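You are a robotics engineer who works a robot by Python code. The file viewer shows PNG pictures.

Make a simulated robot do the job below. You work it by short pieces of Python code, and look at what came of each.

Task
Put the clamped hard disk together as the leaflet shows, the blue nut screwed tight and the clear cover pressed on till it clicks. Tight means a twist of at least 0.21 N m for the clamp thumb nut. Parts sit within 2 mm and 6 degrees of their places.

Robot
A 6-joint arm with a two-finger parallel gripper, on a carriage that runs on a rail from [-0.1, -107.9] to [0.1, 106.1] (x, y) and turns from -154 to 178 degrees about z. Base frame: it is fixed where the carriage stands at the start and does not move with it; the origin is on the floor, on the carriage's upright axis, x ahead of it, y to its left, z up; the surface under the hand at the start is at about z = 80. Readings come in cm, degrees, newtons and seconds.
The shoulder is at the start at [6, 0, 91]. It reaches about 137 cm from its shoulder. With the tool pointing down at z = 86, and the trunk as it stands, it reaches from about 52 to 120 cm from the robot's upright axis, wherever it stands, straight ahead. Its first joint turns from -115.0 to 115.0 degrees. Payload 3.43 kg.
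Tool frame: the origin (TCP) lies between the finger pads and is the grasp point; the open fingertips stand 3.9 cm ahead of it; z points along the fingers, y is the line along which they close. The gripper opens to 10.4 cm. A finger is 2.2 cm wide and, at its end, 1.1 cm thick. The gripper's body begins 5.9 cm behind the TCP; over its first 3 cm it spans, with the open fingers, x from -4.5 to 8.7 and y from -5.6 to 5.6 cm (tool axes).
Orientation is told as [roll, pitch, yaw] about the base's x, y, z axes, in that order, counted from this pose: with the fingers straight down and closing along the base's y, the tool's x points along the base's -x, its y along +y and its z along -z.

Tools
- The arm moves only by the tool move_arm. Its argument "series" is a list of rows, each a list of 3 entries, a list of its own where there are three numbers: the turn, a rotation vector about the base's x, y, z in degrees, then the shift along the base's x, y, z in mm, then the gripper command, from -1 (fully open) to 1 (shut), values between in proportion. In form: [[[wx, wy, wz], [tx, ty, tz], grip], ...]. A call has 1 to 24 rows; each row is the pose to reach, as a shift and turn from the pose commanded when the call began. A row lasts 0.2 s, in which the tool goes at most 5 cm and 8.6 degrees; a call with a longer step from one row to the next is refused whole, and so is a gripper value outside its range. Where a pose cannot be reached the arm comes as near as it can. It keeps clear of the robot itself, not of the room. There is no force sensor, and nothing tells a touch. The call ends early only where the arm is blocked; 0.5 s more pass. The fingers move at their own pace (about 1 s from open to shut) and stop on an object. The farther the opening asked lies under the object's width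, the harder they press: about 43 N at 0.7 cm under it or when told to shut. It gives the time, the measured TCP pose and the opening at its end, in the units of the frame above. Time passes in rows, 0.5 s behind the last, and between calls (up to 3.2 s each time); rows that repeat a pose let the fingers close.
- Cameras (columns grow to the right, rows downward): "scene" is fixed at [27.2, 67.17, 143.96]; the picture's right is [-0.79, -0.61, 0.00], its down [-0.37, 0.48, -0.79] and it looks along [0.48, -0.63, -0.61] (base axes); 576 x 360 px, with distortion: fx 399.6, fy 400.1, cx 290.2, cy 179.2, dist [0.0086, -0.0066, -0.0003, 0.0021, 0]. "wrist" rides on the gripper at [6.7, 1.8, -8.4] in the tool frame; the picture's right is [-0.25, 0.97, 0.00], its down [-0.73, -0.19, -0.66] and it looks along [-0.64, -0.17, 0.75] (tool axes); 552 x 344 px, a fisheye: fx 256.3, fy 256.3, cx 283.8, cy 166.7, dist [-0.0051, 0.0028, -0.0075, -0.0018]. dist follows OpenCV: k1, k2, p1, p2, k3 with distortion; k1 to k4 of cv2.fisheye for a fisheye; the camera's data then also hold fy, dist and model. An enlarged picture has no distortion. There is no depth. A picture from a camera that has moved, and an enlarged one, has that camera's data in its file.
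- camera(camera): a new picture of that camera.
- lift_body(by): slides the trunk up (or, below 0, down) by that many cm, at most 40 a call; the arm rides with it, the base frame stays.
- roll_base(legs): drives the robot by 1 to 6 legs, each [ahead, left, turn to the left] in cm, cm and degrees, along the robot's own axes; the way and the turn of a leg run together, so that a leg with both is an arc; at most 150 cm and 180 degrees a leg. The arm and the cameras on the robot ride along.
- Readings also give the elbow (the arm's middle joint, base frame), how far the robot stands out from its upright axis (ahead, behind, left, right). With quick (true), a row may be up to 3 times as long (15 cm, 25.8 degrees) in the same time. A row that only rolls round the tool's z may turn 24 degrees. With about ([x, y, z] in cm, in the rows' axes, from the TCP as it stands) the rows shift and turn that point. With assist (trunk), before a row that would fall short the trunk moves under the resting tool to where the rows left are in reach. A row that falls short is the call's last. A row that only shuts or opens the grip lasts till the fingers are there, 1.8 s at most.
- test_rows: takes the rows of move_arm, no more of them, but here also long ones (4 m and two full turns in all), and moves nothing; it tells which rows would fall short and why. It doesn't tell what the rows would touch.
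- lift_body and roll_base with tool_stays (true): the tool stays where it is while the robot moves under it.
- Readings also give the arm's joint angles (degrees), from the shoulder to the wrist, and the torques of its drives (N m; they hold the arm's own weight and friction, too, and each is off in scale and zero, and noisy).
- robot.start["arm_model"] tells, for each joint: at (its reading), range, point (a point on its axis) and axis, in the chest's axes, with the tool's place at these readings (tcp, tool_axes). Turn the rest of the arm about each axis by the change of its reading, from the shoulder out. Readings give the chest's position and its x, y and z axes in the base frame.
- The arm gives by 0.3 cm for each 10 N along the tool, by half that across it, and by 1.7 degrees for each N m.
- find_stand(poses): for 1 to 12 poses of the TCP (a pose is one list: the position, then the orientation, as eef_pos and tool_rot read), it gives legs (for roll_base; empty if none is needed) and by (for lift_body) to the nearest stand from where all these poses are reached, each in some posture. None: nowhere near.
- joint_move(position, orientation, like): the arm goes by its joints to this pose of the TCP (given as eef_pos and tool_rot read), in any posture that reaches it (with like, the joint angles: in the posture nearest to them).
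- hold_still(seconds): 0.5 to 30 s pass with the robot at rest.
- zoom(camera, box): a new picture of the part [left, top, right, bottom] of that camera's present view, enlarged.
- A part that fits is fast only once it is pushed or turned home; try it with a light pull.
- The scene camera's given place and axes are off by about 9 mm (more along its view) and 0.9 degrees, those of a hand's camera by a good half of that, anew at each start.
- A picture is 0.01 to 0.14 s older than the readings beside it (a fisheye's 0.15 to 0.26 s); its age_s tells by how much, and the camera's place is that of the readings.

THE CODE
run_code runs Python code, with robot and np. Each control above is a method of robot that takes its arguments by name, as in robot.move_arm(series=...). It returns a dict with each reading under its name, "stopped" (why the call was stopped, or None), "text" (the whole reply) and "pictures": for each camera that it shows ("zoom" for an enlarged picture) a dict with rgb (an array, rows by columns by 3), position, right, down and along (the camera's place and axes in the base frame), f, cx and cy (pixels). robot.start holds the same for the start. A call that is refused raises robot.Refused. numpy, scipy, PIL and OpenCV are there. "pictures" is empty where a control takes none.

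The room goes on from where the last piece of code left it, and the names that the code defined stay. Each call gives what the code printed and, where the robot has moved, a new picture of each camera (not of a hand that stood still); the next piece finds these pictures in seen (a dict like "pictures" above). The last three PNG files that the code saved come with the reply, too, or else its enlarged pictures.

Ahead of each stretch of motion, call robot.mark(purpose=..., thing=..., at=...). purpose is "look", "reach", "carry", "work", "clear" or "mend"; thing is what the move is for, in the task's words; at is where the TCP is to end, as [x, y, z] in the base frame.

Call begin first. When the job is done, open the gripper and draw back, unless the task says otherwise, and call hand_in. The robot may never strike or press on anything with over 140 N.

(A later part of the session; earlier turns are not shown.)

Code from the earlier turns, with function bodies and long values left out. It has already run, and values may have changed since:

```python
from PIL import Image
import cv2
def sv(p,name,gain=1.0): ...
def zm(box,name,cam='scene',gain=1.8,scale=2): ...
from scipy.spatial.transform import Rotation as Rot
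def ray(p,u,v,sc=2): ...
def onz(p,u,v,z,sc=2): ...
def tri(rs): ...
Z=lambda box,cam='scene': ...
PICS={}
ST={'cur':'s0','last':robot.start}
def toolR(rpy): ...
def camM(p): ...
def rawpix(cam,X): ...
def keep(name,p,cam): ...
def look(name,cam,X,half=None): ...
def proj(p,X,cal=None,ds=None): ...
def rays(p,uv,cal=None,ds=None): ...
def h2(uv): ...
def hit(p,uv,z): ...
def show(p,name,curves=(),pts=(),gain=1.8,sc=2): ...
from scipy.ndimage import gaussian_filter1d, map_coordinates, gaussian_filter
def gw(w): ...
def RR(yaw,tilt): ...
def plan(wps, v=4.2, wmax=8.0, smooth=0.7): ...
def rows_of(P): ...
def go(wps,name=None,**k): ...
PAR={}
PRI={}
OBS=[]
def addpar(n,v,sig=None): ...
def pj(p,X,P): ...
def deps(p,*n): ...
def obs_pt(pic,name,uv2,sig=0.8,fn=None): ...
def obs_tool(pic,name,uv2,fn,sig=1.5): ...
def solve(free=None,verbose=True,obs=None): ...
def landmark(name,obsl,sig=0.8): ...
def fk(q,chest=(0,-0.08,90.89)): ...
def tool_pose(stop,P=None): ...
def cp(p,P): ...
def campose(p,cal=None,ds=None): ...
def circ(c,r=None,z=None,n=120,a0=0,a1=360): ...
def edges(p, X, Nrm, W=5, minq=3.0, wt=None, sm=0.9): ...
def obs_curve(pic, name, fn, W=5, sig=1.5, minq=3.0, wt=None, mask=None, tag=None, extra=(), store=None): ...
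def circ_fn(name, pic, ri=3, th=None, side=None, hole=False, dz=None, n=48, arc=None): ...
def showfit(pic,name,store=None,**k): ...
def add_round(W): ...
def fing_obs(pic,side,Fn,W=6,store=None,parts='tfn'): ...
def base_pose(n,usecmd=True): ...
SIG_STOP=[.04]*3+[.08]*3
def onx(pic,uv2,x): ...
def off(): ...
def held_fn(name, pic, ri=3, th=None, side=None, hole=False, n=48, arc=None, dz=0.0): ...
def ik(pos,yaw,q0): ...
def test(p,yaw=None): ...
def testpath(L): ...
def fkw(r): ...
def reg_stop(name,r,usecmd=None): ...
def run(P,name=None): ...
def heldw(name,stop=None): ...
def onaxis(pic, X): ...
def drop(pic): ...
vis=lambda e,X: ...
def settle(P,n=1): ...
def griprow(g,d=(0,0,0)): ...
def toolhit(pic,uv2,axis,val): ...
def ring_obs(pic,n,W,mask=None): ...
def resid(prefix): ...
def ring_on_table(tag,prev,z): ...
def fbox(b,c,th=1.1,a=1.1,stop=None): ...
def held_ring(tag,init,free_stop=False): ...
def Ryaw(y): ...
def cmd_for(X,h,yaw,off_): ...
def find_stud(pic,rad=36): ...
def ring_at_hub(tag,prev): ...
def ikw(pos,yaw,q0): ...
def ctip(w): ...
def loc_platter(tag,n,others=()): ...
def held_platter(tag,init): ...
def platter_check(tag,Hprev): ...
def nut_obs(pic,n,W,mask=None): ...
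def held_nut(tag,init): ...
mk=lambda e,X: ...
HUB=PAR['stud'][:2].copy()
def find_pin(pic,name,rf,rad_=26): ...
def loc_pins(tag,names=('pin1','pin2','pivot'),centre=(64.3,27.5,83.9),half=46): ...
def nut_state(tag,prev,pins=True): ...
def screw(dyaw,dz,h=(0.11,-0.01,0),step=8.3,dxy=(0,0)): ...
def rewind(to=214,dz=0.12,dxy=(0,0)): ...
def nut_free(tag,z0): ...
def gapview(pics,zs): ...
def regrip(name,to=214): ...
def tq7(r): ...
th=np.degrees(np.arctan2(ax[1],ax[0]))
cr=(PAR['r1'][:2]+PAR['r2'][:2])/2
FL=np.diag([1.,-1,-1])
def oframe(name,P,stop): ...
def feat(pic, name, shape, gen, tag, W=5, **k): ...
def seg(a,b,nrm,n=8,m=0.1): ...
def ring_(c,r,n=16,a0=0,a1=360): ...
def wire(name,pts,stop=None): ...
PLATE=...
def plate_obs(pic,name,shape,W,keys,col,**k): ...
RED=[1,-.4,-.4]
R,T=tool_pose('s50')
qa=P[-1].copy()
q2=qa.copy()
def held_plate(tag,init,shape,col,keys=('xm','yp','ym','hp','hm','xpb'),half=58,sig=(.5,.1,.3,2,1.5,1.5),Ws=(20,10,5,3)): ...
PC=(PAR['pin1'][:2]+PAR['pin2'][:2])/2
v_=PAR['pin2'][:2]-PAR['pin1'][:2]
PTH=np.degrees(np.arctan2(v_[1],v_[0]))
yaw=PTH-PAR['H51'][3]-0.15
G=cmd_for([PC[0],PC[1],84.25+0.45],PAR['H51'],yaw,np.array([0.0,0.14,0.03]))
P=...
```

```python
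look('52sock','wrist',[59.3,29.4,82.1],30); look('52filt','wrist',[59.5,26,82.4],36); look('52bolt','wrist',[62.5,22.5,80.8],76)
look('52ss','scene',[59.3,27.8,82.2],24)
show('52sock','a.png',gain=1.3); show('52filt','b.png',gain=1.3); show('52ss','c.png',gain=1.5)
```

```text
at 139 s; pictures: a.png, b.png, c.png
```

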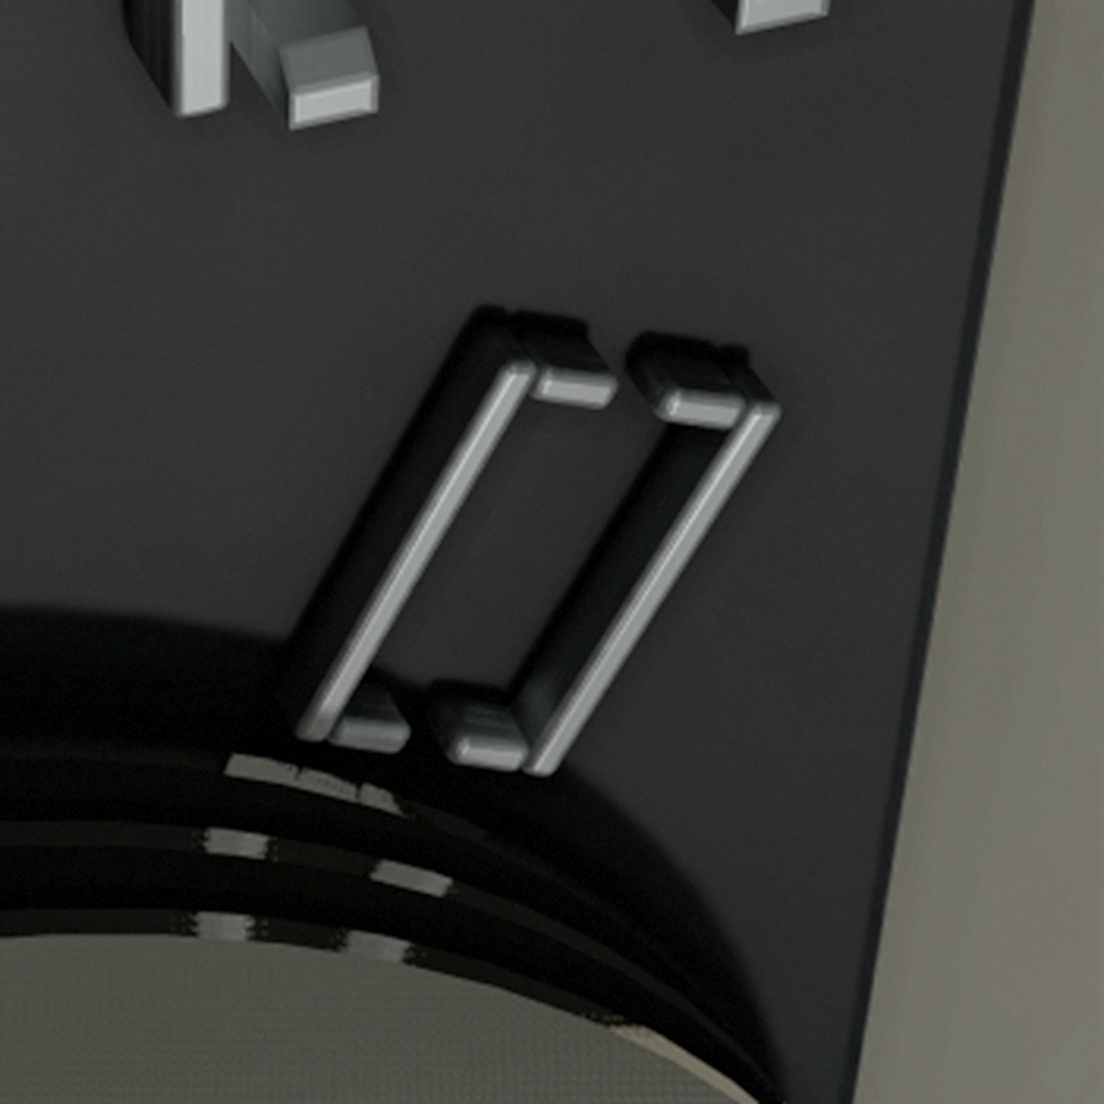

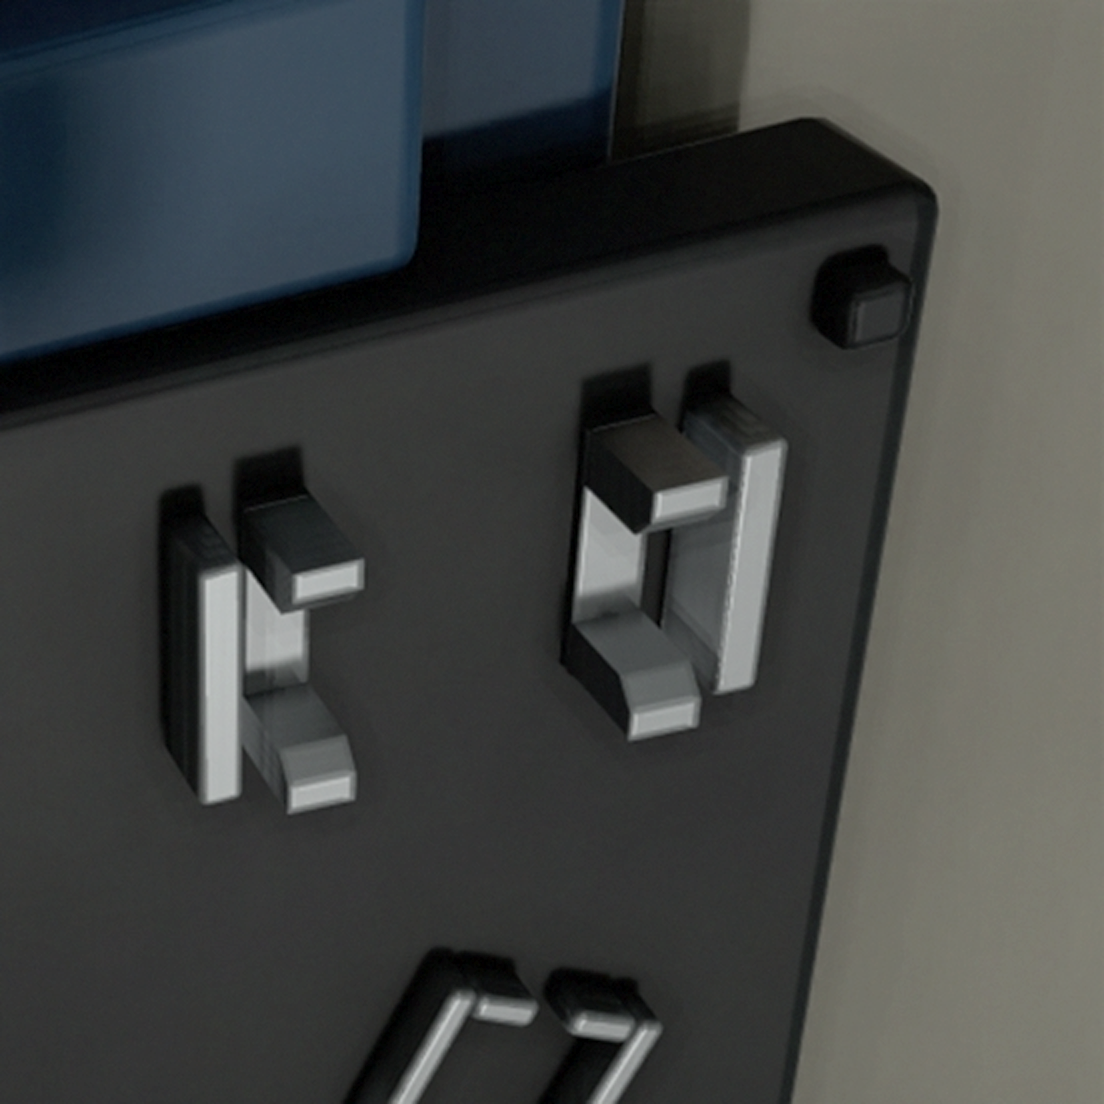

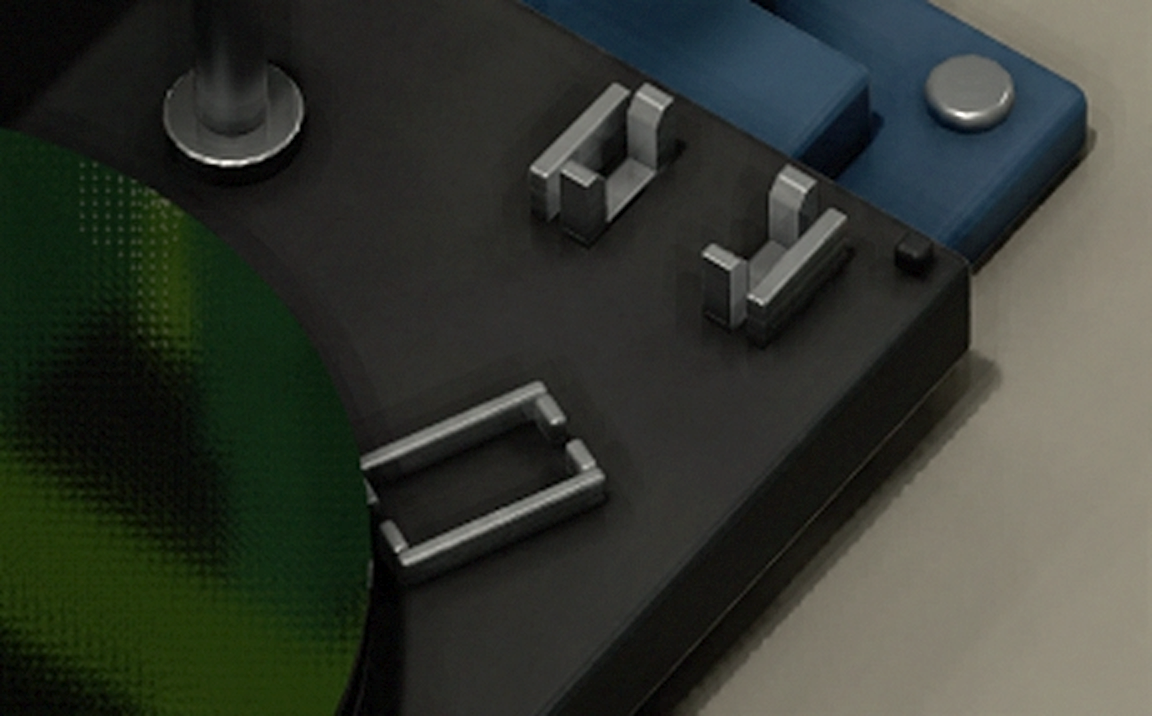

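```python
landmark('fA',[('52filt',328,579),('52ss',653,93)],1.5); landmark('fB',[('52filt',320,792),('52ss',580,174)],1.5)
landmark('fC',[('52filt',689,499),('52ss',797,174)],1.5); landmark('fD',[('52filt',664,718),('52ss',722,255)],1.5)
landmark('kA',[('52sock',520,371),('52ss',537,389)],2); landmark('kB',[('52sock',763,411),('52ss',596,475)],2); landmark('kC',[('52sock',540,765),('52ss',408,554)],2); landmark('kD',[('52sock',313,730),('4s',823,381)],2)
obs_pt('35pins','fA',[320,1036],3); obs_pt('35pins','fB',[190,1003],3)
OBS[:]=[o for o in OBS if o['tag'][0]!='35pins' or o['tag'][1] not in('fA','fB')]
obs_pt('52z','pivot',[820,478],2)
PRI['Ds52']=(np.zeros(6),np.array([.1]*3+[.12]*3))
def shaft_obs(pic,name,r,z0,z1,W,sides=(-1,1),wt=None,minq=1.0):
    t=campose(PICS[pic])[1]; v=PAR[name][:2]-t[:2]; v/=np.linalg.norm(v)
    for s_ in sides:
        N=np.r_[-v[1]*s_,v[0]*s_,0]; zz=np.linspace(z0,z1,6)
        def fn(P,N=N): X=np.stack([np.full(6,P[name][0]),np.full(6,P[name][1]),zz],1)+N*r; return X,np.tile(N,(6,1)),np.tile([0,0,1.],(6,1))
        obs_curve(pic,name,fn,W,tag=name+'sh%d'%s_,wt=wt,minq=minq)
def scene_plate(pic,H,shape,W,col):
    plate_obs(pic,H,shape,W,['hm','hp'],col,minq=2)
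    feat(pic,H,shape,lambda s:seg([-s[0],-s[1],0],[0,-s[1],0],[0,-1,0],8),'e1',W); feat(pic,H,shape,lambda s:seg([-s[0],s[1],0],[0,s[1],0],[0,1,0],8),'e2',W,wt=-np.array(col))
for W in (10,5,3):
    obs_curve('52w','P3',circ_fn('P3','52w',side='far',n=72),min(W,5),mask=lambda e,X:(e[:,0]>395)|(e[:,0]<228))
    plate_obs('52z','H52','Sred',W,['hm','hp'],RED,minq=2)
    feat('52z','H52','Sred',lambda s:seg([-s[0],s[1],0],[0.3,s[1],0],[0,1,0],10),'e2',W,wt=[1,1,1])
    feat('52z','H52','Sred',lambda s:seg([-s[0],-s[1],-s[4]],[0.6,-s[1],-s[4]],[0,-1,0],10),'e1',W,wt=[-1,0.3,0.3])
    feat('52z','H52','Sred',lambda s:seg([-s[0],-s[1],-s[4]],[-s[0],s[1],-s[4]],[-1,0,0],10),'e3',W)
    if W<10: shaft_obs('52p','pin1',.2,82.4,83.0,W+2,wt=[-1,-1,-1])
    solve(free=['Ds52','H52','Sred','fA','fB','fC','fD','kA','kB','kC','kD'],verbose=W==3)
def plate_report(H,shape):
    s_=PAR[shape]; X=wire(H,[[s_[2],0,0],[-s_[2],0,0]]); print('hole1-pin1',X[0]-PAR['pin1'],'hole2-pin2',X[1]-PAR['pin2'],'off',off()); return X
plate_report('H52','Sred'); resid('52')
showfit('52z','a.png',gain=2.2); showfit('52p','b.png',gain=2.5,sc=1)
```

```text
Ds52 [-0.016 -0.025 -0.1    0.05   0.006 -0.029] +- [0.015 0.024 0.022 0.102 0.115 0.093]
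H52 [-1.935 -0.004  2.185  0.146 -1.065 -0.247] +- [0.016 0.007 0.022 0.186 0.565 0.244]
Sred [2.194 1.099 1.699 0.242 0.436] +- [0.005 0.003 0.003 0.002 0.011]
fA [60.273 25.464 82.663] +- [0.016 0.02  0.03 ]
fB [60.268 26.538 82.642] +- [0.016 0.021 0.028]
fC [58.78  25.464 82.675] +- [0.017 0.021 0.029]
fD [58.771 26.527 82.661] +- [0.016 0.021 0.028]
kA [59.377 28.224 82.162] +- [0.018 0.025 0.032]
kB [58.447 28.644 82.169] +- [0.018 0.025 0.031]
kC [59.193 30.233 82.206] +- [0.018 0.026 0.029]
kD [60.108 29.85  82.155] +- [0.023 0.044 0.051]
rms 0.55 bad [(('52p', 'pin1sh-1'), 2.0), (('52p', 'pin1sh1'), 2.3)]
hole1-pin1 [ 0.052 -0.059  0.797] hole2-pin2 [ 0.04  -0.072  0.797] off [ 0.069  0.089 -0.106]
('52p', 'H52xm') 5 0.91 
('52p', 'H52yp') 8 0.63 
('52p', 'H52hp') 13 1.08 
('52p', 'H52hm') 16 0.47 
('52p', 'H52xpb') 8 0.34 
('52filt', 'fA') 2 0.32 [-0.3  0.3]
('52ss', 'fA') 2 0.77 [1.1 0. ]
('52filt', 'fB') 2 0.3 [ 0.3 -0.3]
('52ss', 'fB') 2 0.64 [-0.9 -0.1]
('52filt', 'fC') 2 0.01 [ 0. -0.]
('52ss', 'fC') 2 0.03 [-0.  0.]
('52filt', 'fD') 2 0.08 [ 0.1 -0.1]
('52ss', 'fD') 2 0.18 [-0.3 -0. ]
('52sock', 'kA') 2 0.38 [-0.4  0.4]
('52ss', 'kA') 2 1.0 [1.4 0.1]
('52sock', 'kB') 2 0.28 [-0.3  0.3]
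('52ss', 'kB') 2 0.7 [1.  0.1]
('52sock', 'kC') 2 0.37 [ 0.4 -0.3]
('52ss', 'kC') 2 0.81 [-1.1 -0.2]
('52sock', 'kD') 2 0.18 [ 0.2 -0.2]
('52z', 'pivot') 2 1.27 [-0.1  1.8]
('52w', 'P3') 27 0.42 
('52z', 'H52hm') 16 0.31 
('52z', 'H52hp') 13 1.45 
('52z', 'H52e2') 10 0.4 
('52z', 'H52e1') 10 0.14 
('52z', 'H52e3') 10 0.38 
('52p', 'pin1sh-1') 6 3.03 
('52p', 'pin1sh1') 5 3.38
at 139 s; pictures: a.png, b.png
```

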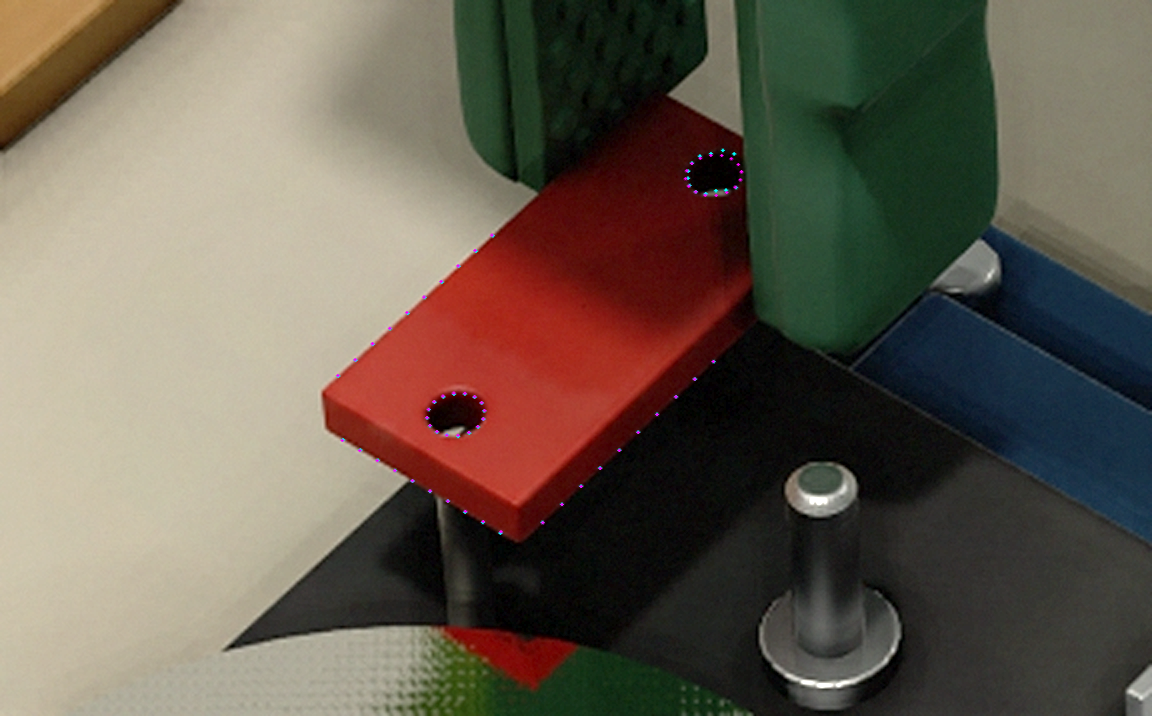

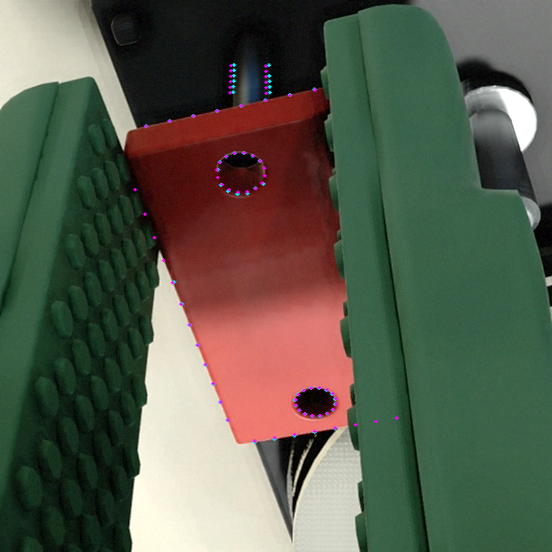

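```python
OBS[:]=[o for o in OBS if not o['tag'][1].startswith('pin1sh')]
def track(pic,name,ref,size=0.28,srch=0.3,sig=1.2,minc=0.6):
    # match a top-view patch round a landmark between a reference picture and a new one
    X=PAR[name][:3]; res=0.01
    def top(p,h):
        g=np.arange(-round(h/res),round(h/res)+1)*res; xx,yy=np.meshgrid(g,g); uv=proj(p,np.stack([X[0]+xx.ravel(),X[1]+yy.ravel(),np.full(xx.size,X[2])],1))
        H_,W_=p['rgb'].shape[:2]; c=proj(p,X)[0]
        if not(6<c[0]<W_-6 and 6<c[1]<H_-6): return None
        return map_coordinates(gaussian_filter(p['rgb'].astype(np.float32).mean(2),.6),uv[:,::-1].T,order=1,mode='nearest').reshape(xx.shape).astype(np.float32)
    a=top(PICS[ref],size); b=top(PICS[pic],size+srch)
    if a is None or b is None: return None
    M=cv2.matchTemplate(b,a,cv2.TM_CCOEFF_NORMED); iy,ix=np.unravel_index(M.argmax(),M.shape)
    if M.max()<minc: print('no match',name,M.max()); return None
    d=(np.array([ix,iy])-round(srch/res))*res; uv=proj(PICS[pic],X+np.r_[d,0])[0]
    obs_pt(pic,name,(uv+.5)*2-.5,sig); return round(float(M.max()),2)
def plate_check(tag,prev,shape,col,zs=84.0):
    st=ST['cur']; PRI['D'+st]=(np.zeros(6),np.array([.1]*3+[.12]*3))
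    H=held_plate(tag,PAR[prev],shape,col,sig=(.2,.1,.2,1,1,1),Ws=(12,5,3))
    look(tag+'w','wrist',[64.5,28,83.5],100); look(tag+'z','scene',[65.9,27.6,zs],24); look(tag+'filt','wrist',[59.5,26,82.4],40)
    print([track(tag+'filt',n,'52filt') for n in ('fA','fB','fC','fD')])
    solve(free=['D'+st],verbose=False)
    for W in (10,5,3):
        obs_curve(tag+'w','P3',circ_fn('P3',tag+'w',side='far',n=72),min(W,5),mask=lambda e,X:(e[:,0]>395)|(e[:,0]<228))
        pz=tag+'z'; plate_obs(pz,H,shape,W,['hm','hp'],col,minq=2)
        feat(pz,H,shape,lambda s:seg([-s[0],s[1],0],[0.3,s[1],0],[0,1,0],10),'e2',W)
        feat(pz,H,shape,lambda s:seg([-s[0],-s[1],-s[4]],[0.6,-s[1],-s[4]],[0,-1,0],10),'e1',W,wt=-np.array(col))
        feat(pz,H,shape,lambda s:seg([-s[0],-s[1],-s[4]],[-s[0],s[1],-s[4]],[-1,0,0],10),'e3',W)
        solve(free=['D'+st,H],verbose=W==3)
    X=plate_report(H,shape)
    a=showfit(tag+'p',None,sc=1,gain=2.5); b=showfit(tag+'z',None,sc=1,gain=2.2); b=np.pad(b,((0,a.shape[0]-b.shape[0]),(0,0),(0,0))); Image.fromarray(np.hstack([a,b])).save('a.png'); return X
r=run(settle(plan([dict(d=[-0.05,0.06,-0.26],n=2)],smooth=0)),'s53')
X=plate_check('53','H52','Sred',RED)
```

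```text
read-cmd: eef [-0.018  0.081  0.07 ] cam [-0.02   0.038 -0.075] fk [0.033 0.093 0.069] rpy [ 0.118 -0.261 90.244]
s53 rows 3 t 139.9 cmd [65.828 25.359 86.63 ] 89.91 w 2.18 tq [1.71, -65.21, 1.67, -10.23, -0.08, -0.49, 0.08] q [-12.1, 41.2, 0.0, 98.0, 0.3, 40.8, -47.9]
H53 [-1.94  -0.008  2.19   0.139 -1.041 -0.12 ] +- [0.041 0.013 0.054 0.198 0.644 0.455]
rms 0.44 bad []
[1.0, 0.99, 0.99, 0.99]
Ds53 [-0.054 -0.057 -0.005 -0.139  0.012  0.031] +- [0.011 0.014 0.016 0.077 0.114 0.076]
H53 [-1.998 -0.027  2.259  0.179 -1.123  0.245] +- [0.012 0.006 0.016 0.178 0.516 0.223]
rms 0.54 bad []
hole1-pin1 [-0.101 -0.018  0.577] hole2-pin2 [-0.116 -0.031  0.598] off [-0.056  0.013  0.023]
at 140 s; pictures: scene, wrist, a.png
```

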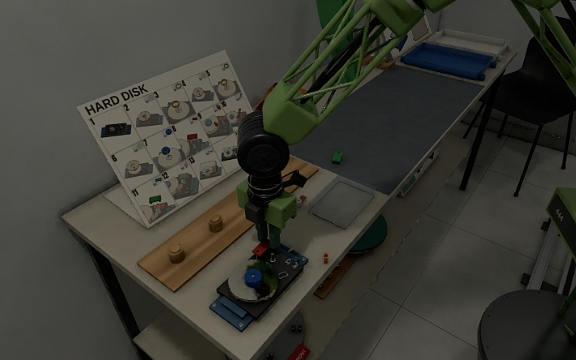

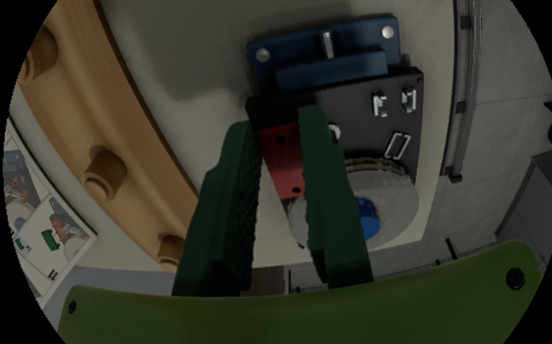

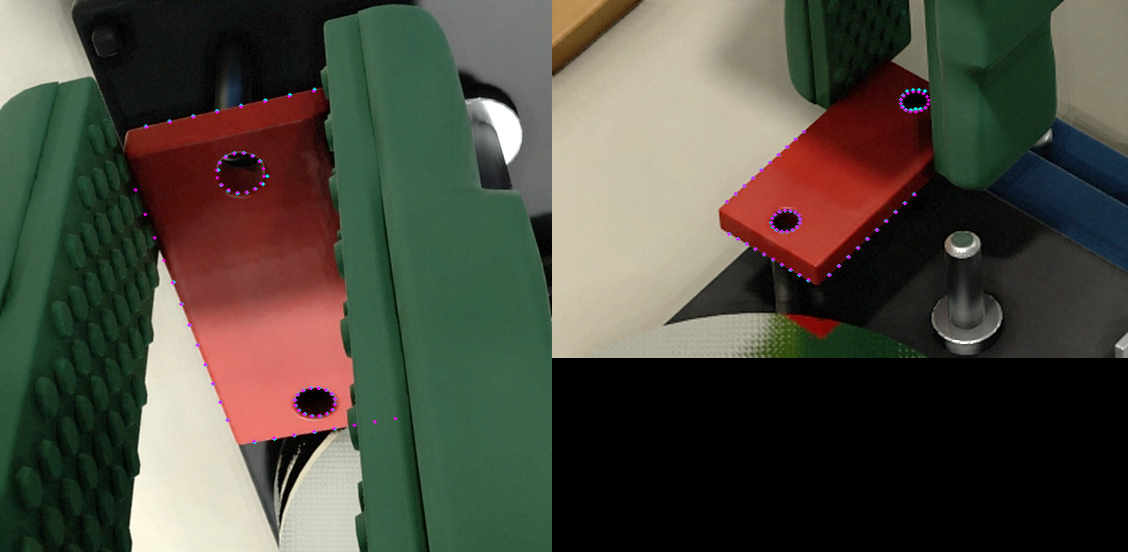

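```python
r=run(settle(plan([dict(d=[0.08,0.03,-0.05],n=1),dict(d=[0,0,-0.4],n=2)],smooth=0)),'s54')
X=plate_check('54','H52','Sred',RED,83.7)
```

```text
read-cmd: eef [-0.038  0.071  0.04 ] cam [ 0.033  0.003 -0.083] fk [0.017 0.122 0.086] rpy [ 0.119 -0.2   90.25 ]
s54 rows 4 t 141.0 cmd [65.908 25.389 86.18 ] 89.91 w 2.18 tq [1.22, -65.57, 1.3, -10.66, -0.13, -0.65, 0.12] q [-12.1, 41.5, 0.0, 98.0, 0.3, 40.5, -47.9]
H54 [-1.947 -0.01   2.2    0.119 -0.917 -0.017] +- [0.04  0.013 0.053 0.171 0.631 0.448]
rms 0.4 bad []
[0.99, 1.0, 0.99, 1.0]
Ds54 [-0.036  0.025  0.003 -0.005  0.018 -0.023] +- [0.011 0.012 0.015 0.077 0.112 0.071]
H54 [-1.977 -0.02   2.24   0.139 -1.166  0.153] +- [0.011 0.005 0.014 0.151 0.493 0.21 ]
rms 0.4 bad []
hole1-pin1 [-0.005  0.071  0.151] hole2-pin2 [-0.016  0.058  0.17 ] off [-0.032  0.09   0.024]
at 141 s; pictures: scene, wrist, a.png
```

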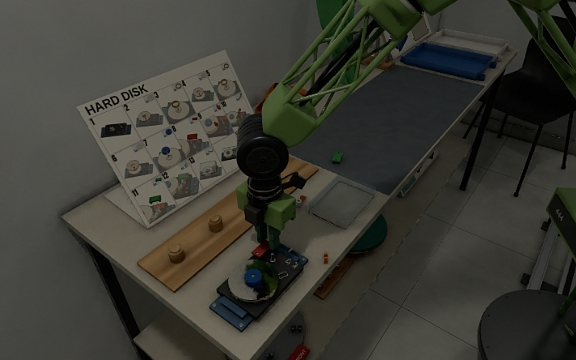

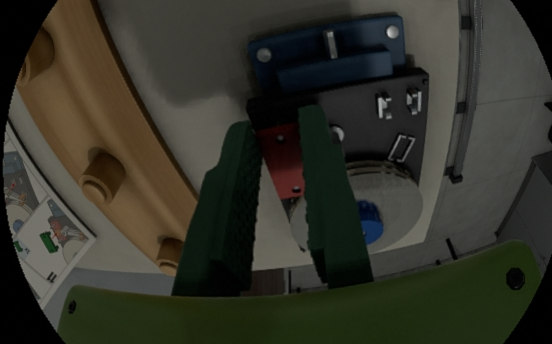

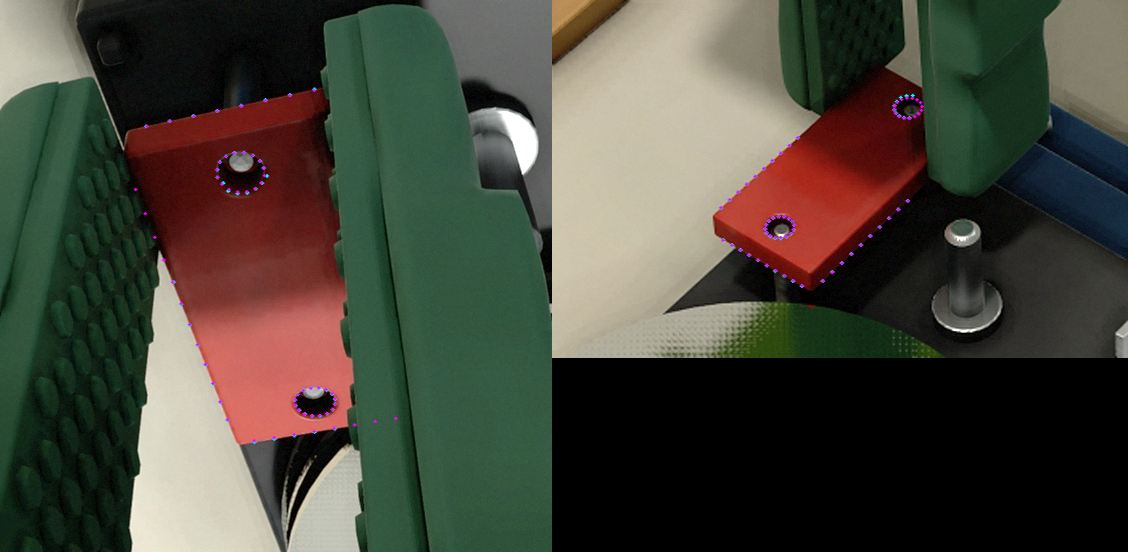

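```python
r=run(settle(plan([dict(d=[0.0,-0.04,-1.38],n=4)],smooth=0)),'s55')
look('55z','scene',[65.9,27.6,83],24); a=show('55z',None,sc=1,gain=2.2)
if r['ok'] and r['joint torques'][1]<-61:
    robot.mark(purpose='clear',thing='red magnet',at=[65.9,25.4,88.5])
    r=run(griprow(gw(2.75),d=[0,0,0.05]),'s56'); look('56z','scene',[65.9,27.6,83],24); look('56p','wrist',[65.9,27.0,82.3],58)
    rect=lambda z:np.array([[PC[0]+i*1.1,PC[1]+j*2.195,z] for i,j in((1,1),(1,-1),(-1,-1),(-1,1),(1,1))])
    a=np.hstack([a,show('56z',None,sc=1,gain=2.2,curves=[rect(82.27)])]); show('56p','b.png',gain=2.5,sc=1,curves=[rect(82.27)])
Image.fromarray(a).save('a.png')
look('56r','scene',[55.3,19,80.8],16); show('56r','c.png',sc=1)
```

```text
read-cmd: eef [ 0.182 -0.009 -0.08 ] cam [ 0.135 -0.045 -0.155] fk [-0.05   0.138  0.034] rpy [ 0.129 -0.248 90.237]
s55 rows 5 t 142.2 cmd [65.908 25.349 84.8  ] 89.91 w 2.18 tq [1.79, -65.78, 0.76, -9.96, -0.27, -0.65, 0.26] q [-12.1, 42.3, 0.0, 98.5, 0.4, 39.2, -48.0]
   read-cmd: eef [0.062 0.081 0.   ] cam [ 0.026  0.062 -0.077] fk [-0.058  0.12   0.001] rpy [ 0.108 -0.238 90.222]
s56 rows 1 t 142.8 cmd [65.908 25.349 84.85 ] 89.91 w 2.71 tq [2.32, -62.59, 1.5, -10.05, -0.11, -0.8, 0.18] q [-12.1, 42.3, 0.0, 98.5, 0.4, 39.2, -47.9]
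at 143 s; pictures: scene, wrist, b.png, a.png, c.png
```

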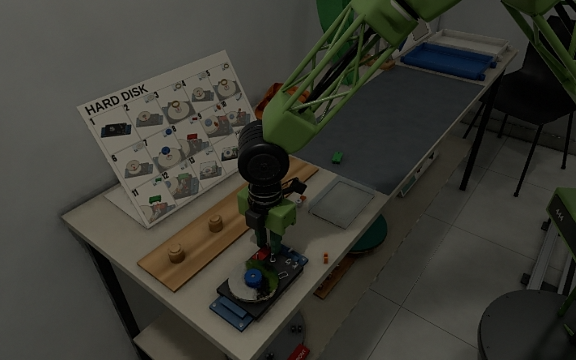

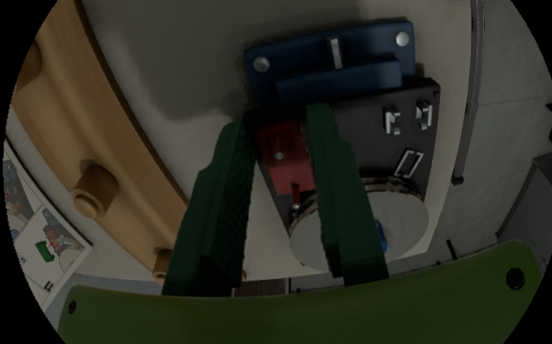

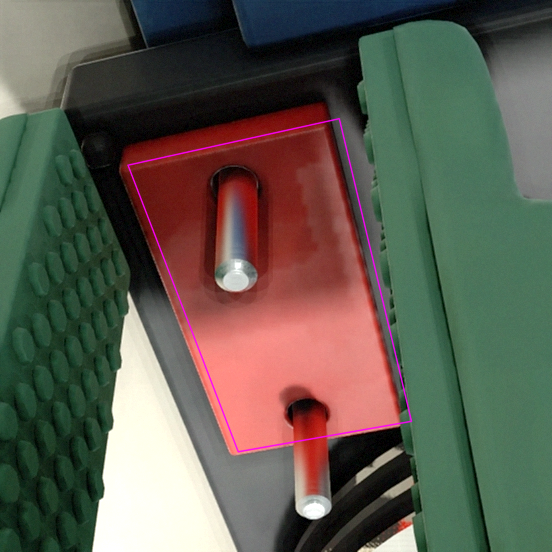

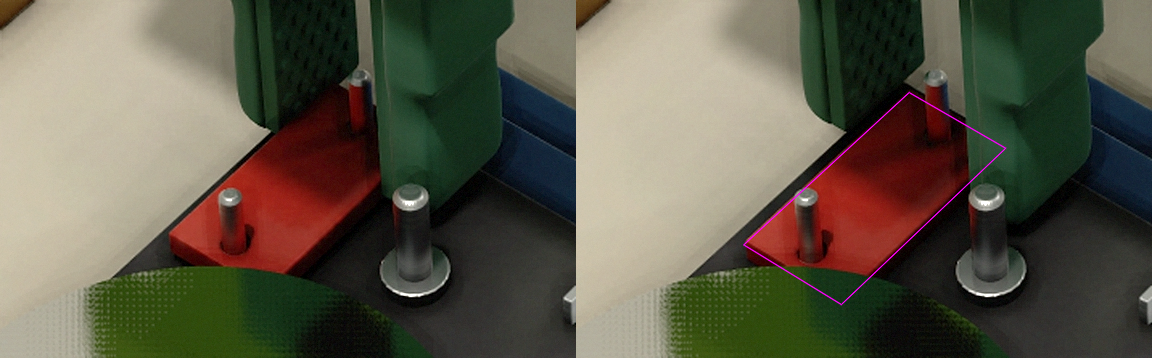

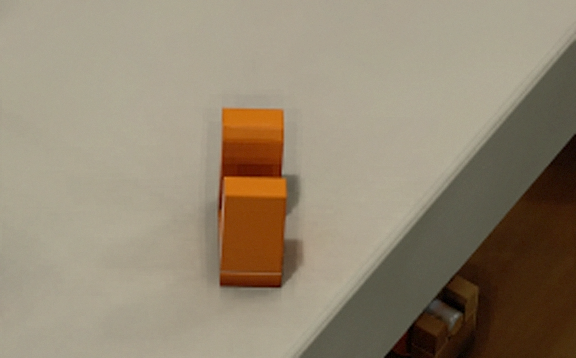

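```python
landmark('ra',[('33ramp',286,741),('56r',444.5,218.5)],2); landmark('rb',[('33ramp',421,647),('56r',566.5,220.5)],2)
landmark('rc',[('33ramp',419,913),('56r',450.5,392.5)],2); landmark('rd',[('33ramp',551,829),('56r',574.5,394.5)],2)
solve(free=['ra','rb','rc','rd'])
A,B,C,D=[PAR[n] for n in('ra','rb','rc','rd')]; v=(C+D-A-B)/2; cen=(A+B+C+D)/4
print('centre',cen,'len',np.linalg.norm(v),'dir',np.degrees(np.arctan2(v[1],v[0])),'width',np.linalg.norm(A-B),np.linalg.norm(C-D))
print('bottom',hit(PICS['33ramp'],h2([[197,605],[315,514]]),79.87),hit(PICS['56r'],np.array([[220,286],[282,287]]),79.87))
kA,kB,kC,kD=[PAR[n] for n in('kA','kB','kC','kD')]; v=(kC+kD-kA-kB)/2; SK=(kA+kB+kC+kD)/4
print('socket',SK,'len',np.linalg.norm(v),'dir',np.degrees(np.arctan2(v[1],v[0])),'rail spacing',np.linalg.norm(kA-kB),np.linalg.norm(kC-kD))
u=SK[:2]-PAR['pivot'][:2]; print('from pivot',np.linalg.norm(u),np.degrees(np.arctan2(u[1],u[0])),'from hub',np.linalg.norm(SK[:2]-HUB))
p=zm([196,102,220,117],'a.png'); p2=zm([228,128,264,152],'b.png')
show('2base','c.png',sc=1)
```

```text
ra [56.311 19.21  81.605] +- [0.018 0.02  0.028]
rb [55.674 18.769 81.614] +- [0.019 0.02  0.028]
rc [55.459 20.435 81.599] +- [0.019 0.022 0.027]
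rd [54.819 19.99  81.608] +- [0.019 0.021 0.026]
rms 1.04 bad [(('56r', 'rb'), 1.6), (('56r', 'rd'), 1.7)]
centre [55.566 19.601 81.607] len 1.491056512171892 dir 124.89186489474312 width 0.7744788084979797 0.7792448687486283
bottom [[56.327 19.223 79.87 ]
 [55.689 18.766 79.87 ]] [[55.408 20.436 79.87 ]
 [54.746 19.962 79.87 ]]
socket [59.281 29.238 82.173] len 1.7695434756442194 dir 65.32204037443337 rail spacing 1.0198473474757828 0.9929160845685007
from pivot 4.464819526966972 155.61680402733563 from hub 5.865463256446335
at 143 s; pictures: a.png, b.png, c.png
```

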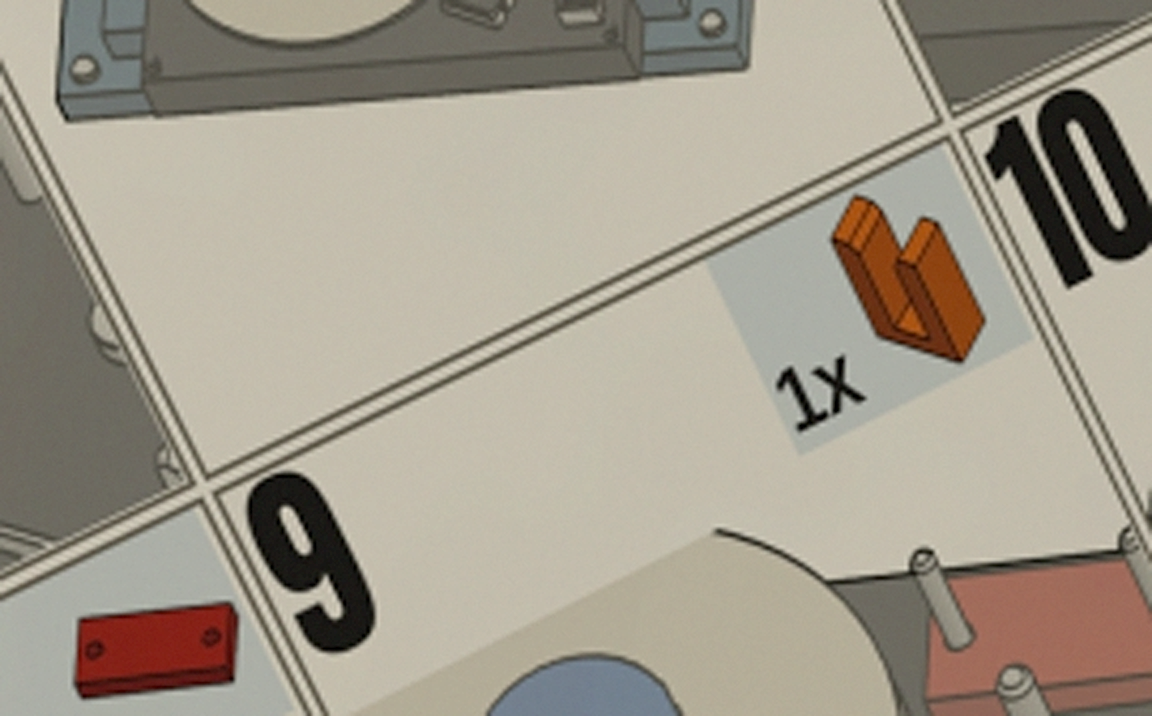

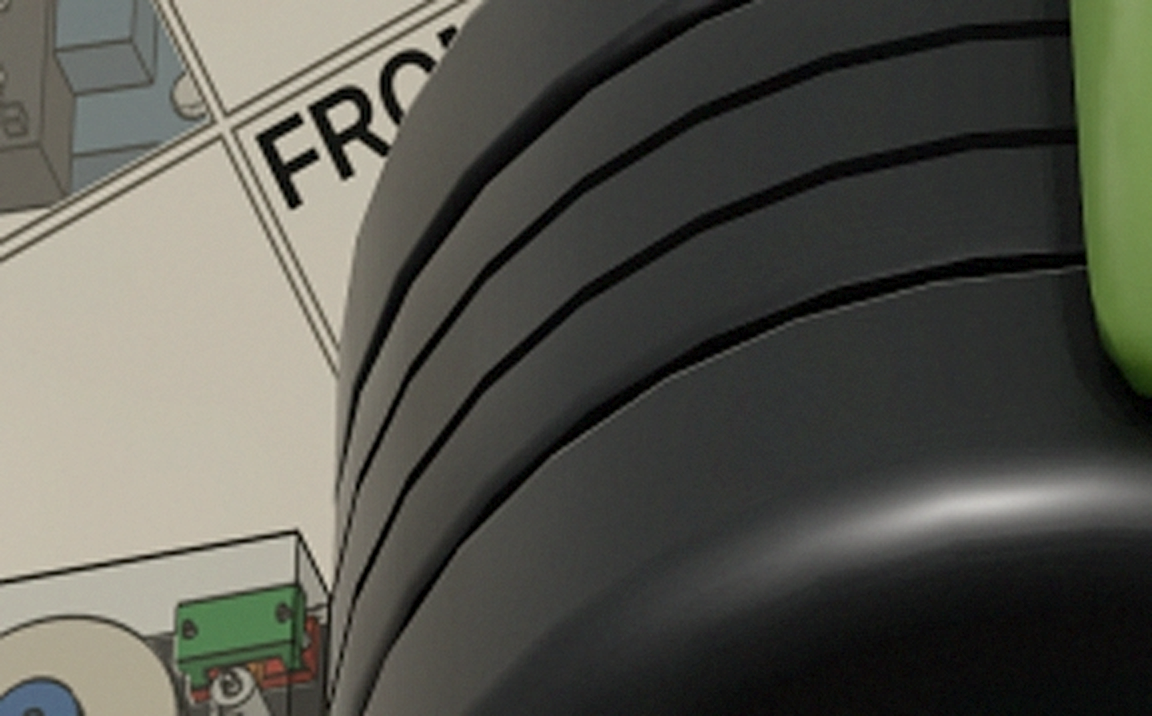

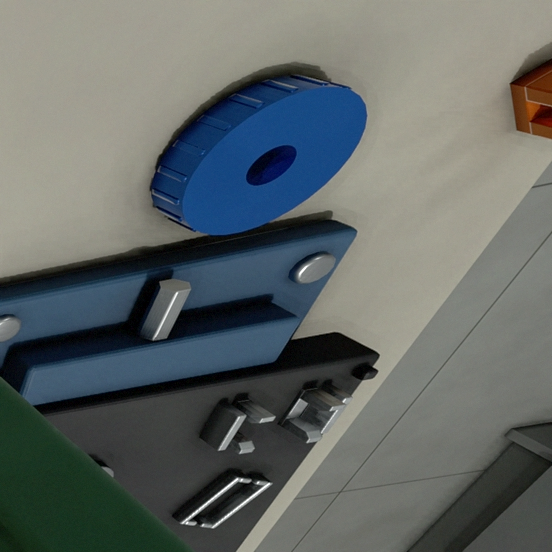

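```python
A,B,C,D=[PAR[n] for n in('ra','rb','rc','rd')]; cen=(A+B+C+D)/4
addpar('ramp',[cen[0],cen[1],81.607,124.9+180,0,0],[.3,.3,.015,3,.05,.05]); addpar('Sramp',[.75,.395,1.73,.22],[.02,.02,.04,.05])
yaw=124.9; G=cmd_for([cen[0],cen[1],81.607],[-.38,0,ctip(1.7)+0.6],yaw,np.array([-0.02,0.06,0.03]))
robot.mark(purpose='reach',thing='orange ramp',at=list(np.round(G-[0,0,1.6],2)))
P=plan([dict(d=[0,0,3.2],v=1.6),dict(p=[G[0]+.9,G[1]+.5,87.8],g=gw(1.7),yaw=yaw,v=2.8),dict(p=[G[0],G[1],86.6],v=1.2),dict(p=G,v=1.0)]); print(P[:,:4])
r=run(settle(P),'s57')
def box_wire(name,shape,stop=None):
    s_=PAR[shape]; a,b,h=s_[:3]; top=[[a,b,0],[a,-b,0],[-a,-b,0],[-a,b,0],[a,b,0]]
    return [wire(name,top,stop),wire(name,[[a,b,0],[a,b,-h],[a,-b,-h],[a,-b,0]],stop),wire(name,[[-a,b,0],[-a,b,-h],[-a,-b,-h],[-a,-b,0]],stop)]
look('57p','wrist',cen-[0,0,.7],40); look('57z','scene',cen,20); look('57red','scene',[65.9,27.6,82.5],24)
show('57p','a.png',curves=box_wire('ramp','Sramp')); show('57z','b.png',curves=box_wire('ramp','Sramp'),sc=1); show('57red','c.png',sc=1,curves=[rect(82.27)])
```

```text
[[ 65.908  25.349  85.244  89.915]
 [ 65.894  25.34   86.394  89.967]
 [ 65.466  25.079  87.579  91.594]
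 [ 64.013  24.192  87.973  97.118]
 [ 62.022  22.977  87.944 104.683]
 [ 59.998  21.741  87.889 112.376]
 [ 58.046  20.551  87.792 119.667]
 [ 56.618  19.694  87.383 124.049]
 [ 55.971  19.323  86.576 124.898]
 [ 55.81   19.233  85.647 124.9  ]
 [ 55.803  19.229  84.922 124.9  ]
 [ 55.803  19.229  84.676 124.9  ]]
   read-cmd: eef [-0.023  0.071 -0.086] cam [ 0.107  0.083 -0.11 ] fk [-0.041  0.189 -0.039] rpy [ -0.285  -0.308 124.779]
s57 rows 13 t 145.7 cmd [55.803 19.229 84.676] 124.9 w 1.68 tq [1.81, -57.75, 1.82, -8.68, -0.15, -0.52, 0.21] q [-14.0, 36.2, 0.0, 114.7, 0.6, 28.8, -80.9]
at 146 s; pictures: scene, wrist, a.png, b.png, c.png
```

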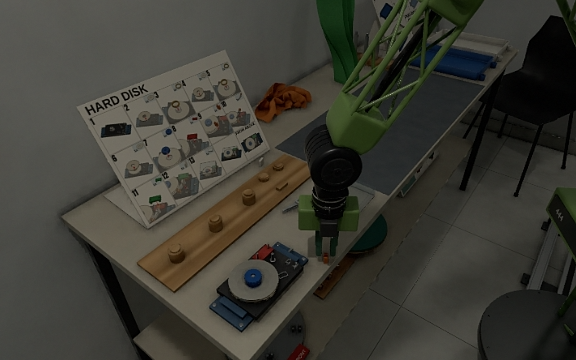

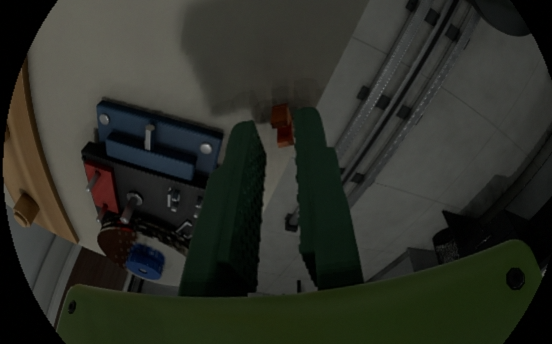

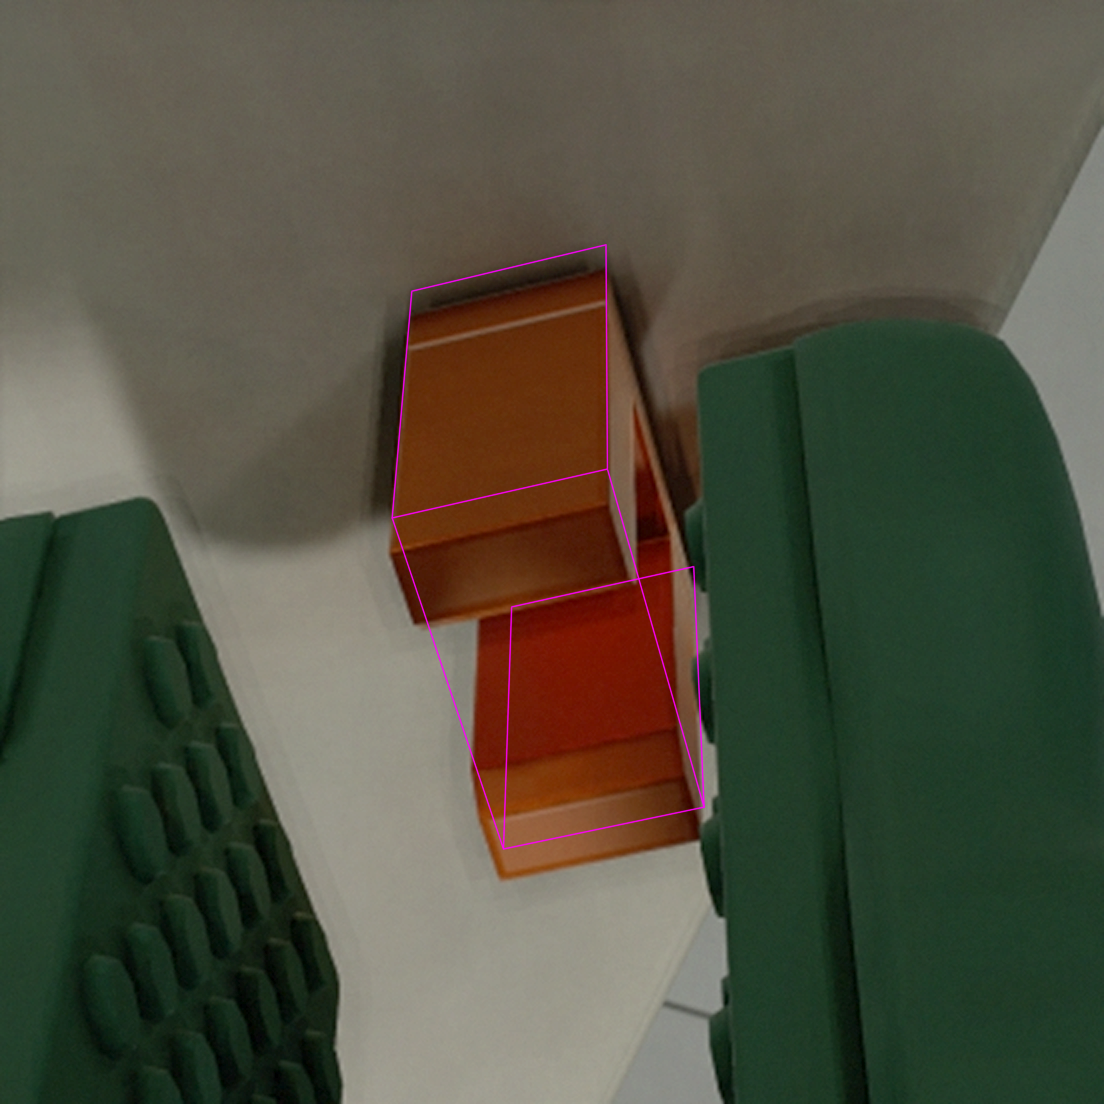

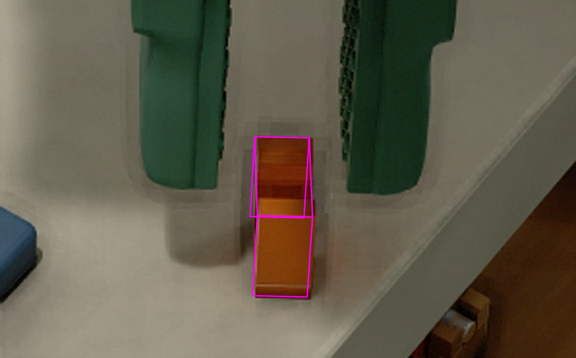

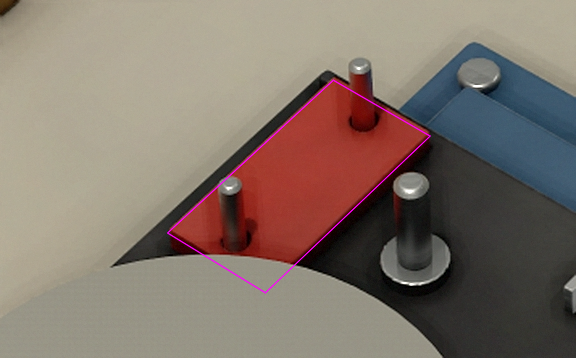

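```python
def obs_obj(pic,name,shape,sg,uv2,sig=1.2):
    p=PICS[pic]; uv=h2(uv2); stop=p['stop']; ex=[shape]+(['D'+stop] if name[0]=='H' and p['cam']!='wrist' else [])
    def f(P):
        R,t=oframe(name,P,stop); return (pj(p,t+R@(np.array(sg)*P[shape][:3]),P)[0]-uv)/sig
    OBS.append(dict(tag=(pic,name+str(sg)),dep=deps(p,name,*ex),f=f,sig=sig))
PRI['Ds57']=(np.zeros(6),np.array([.1]*3+[.12]*3))
for sg,uv in [((1,1,0),(390,554)),((1,-1,0),(609,503)),((1,1,-1),(411,315)),((1,-1,-1),(607,269)),((-1,1,0),(501,880)),((-1,-1,0),(700,840))]: obs_obj('57p','ramp','Sramp',sg,uv)
for sg,uv in [((1,1,0),(286,741)),((1,-1,0),(421,647)),((-1,1,0),(419,913)),((-1,-1,0),(551,829)),((1,1,-1),(197,605)),((1,-1,-1),(315,514))]: obs_obj('33ramp','ramp','Sramp',sg,uv,2)
for sg,uv in [((1,1,0),(222,109)),((1,-1,0),(283,110)),((-1,1,0),(225,196)),((-1,-1,0),(287,197)),((-1,1,-1),(220,286)),((-1,-1,-1),(282,287))]: obs_obj('56r','ramp','Sramp',sg,np.array(uv)*2+.5,2)
look('57b','wrist',[61.5,24.5,81.8],60); print([track('57b',n,'52filt',minc=.5) for n in ('fA',)])
solve(free=['ramp','Sramp','Ds57'])
R,T=tool_pose('s57'); h=(PAR['ramp'][:3]-T)@R; print('ramp in tool',h,'off',off(),Rot.from_matrix(R@np.diag([-1.,1,-1])).as_euler('xyz',degrees=True))
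d=R@(h-np.array([-.38,0,ctip(.8)-1.0])); print(d)
P=plan([dict(d=[d[0],d[1],-0.4],n=1),dict(d=[0,0,d[2]+0.4],n=3)],smooth=0); q=P[-1].copy(); q[6]=gw(0.25)
r=run(np.vstack([P,q]),'s58')
addpar('H58',[-.38,0,ctip(.8)-1.0,0,0,0],[.15,.05,.15,1,1,1]); look('58p','wrist',wire('H58',[[0,0,-.7]])[0],40); look('58z','scene',cen,20)
show('58p','a.png',curves=box_wire('H58','Sramp'),gain=2.2); show('58z','b.png',curves=box_wire('ramp','Sramp'),sc=1)
```

```text
[0.63]
ramp [ 55.558  19.603  81.608 304.851  -0.004  -0.002] +- [0.008 0.008 0.009 0.273 0.049 0.05 ]
Sramp [0.741 0.393 1.761 0.22 ] +- [0.005 0.004 0.016 0.05 ]
Ds57 [-0.008 -0.005 -0.211  0.008 -0.019  0.111] +- [0.013 0.029 0.046 0.115 0.111 0.114]
rms 3.13 bad [(('56r', 'ramp(-1, -1, -1)'), 1.9), (('57b', 'fA'), 13.0)]
ramp in tool [-0.346  0.07   2.787] off [ 0.007  0.109 -0.283] [ -0.305  -0.303 124.89 ]
[-0.036 -0.057 -1.455]
   read-cmd: eef [-0.028 -0.022 -0.081] cam [ 0.132  0.089 -0.087] fk [0.07  0.164 0.122] rpy [ -0.284  -0.352 125.264]
s58 rows 5 t 147.4 cmd [55.768 19.172 83.221] 124.9 w 0.81 tq [0.82, -57.87, 1.48, -7.81, -0.09, -0.53, 0.13] q [-13.9, 37.1, 0.0, 115.1, 0.7, 27.4, -81.5]
at 147 s; pictures: scene, wrist, a.png, b.png
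```

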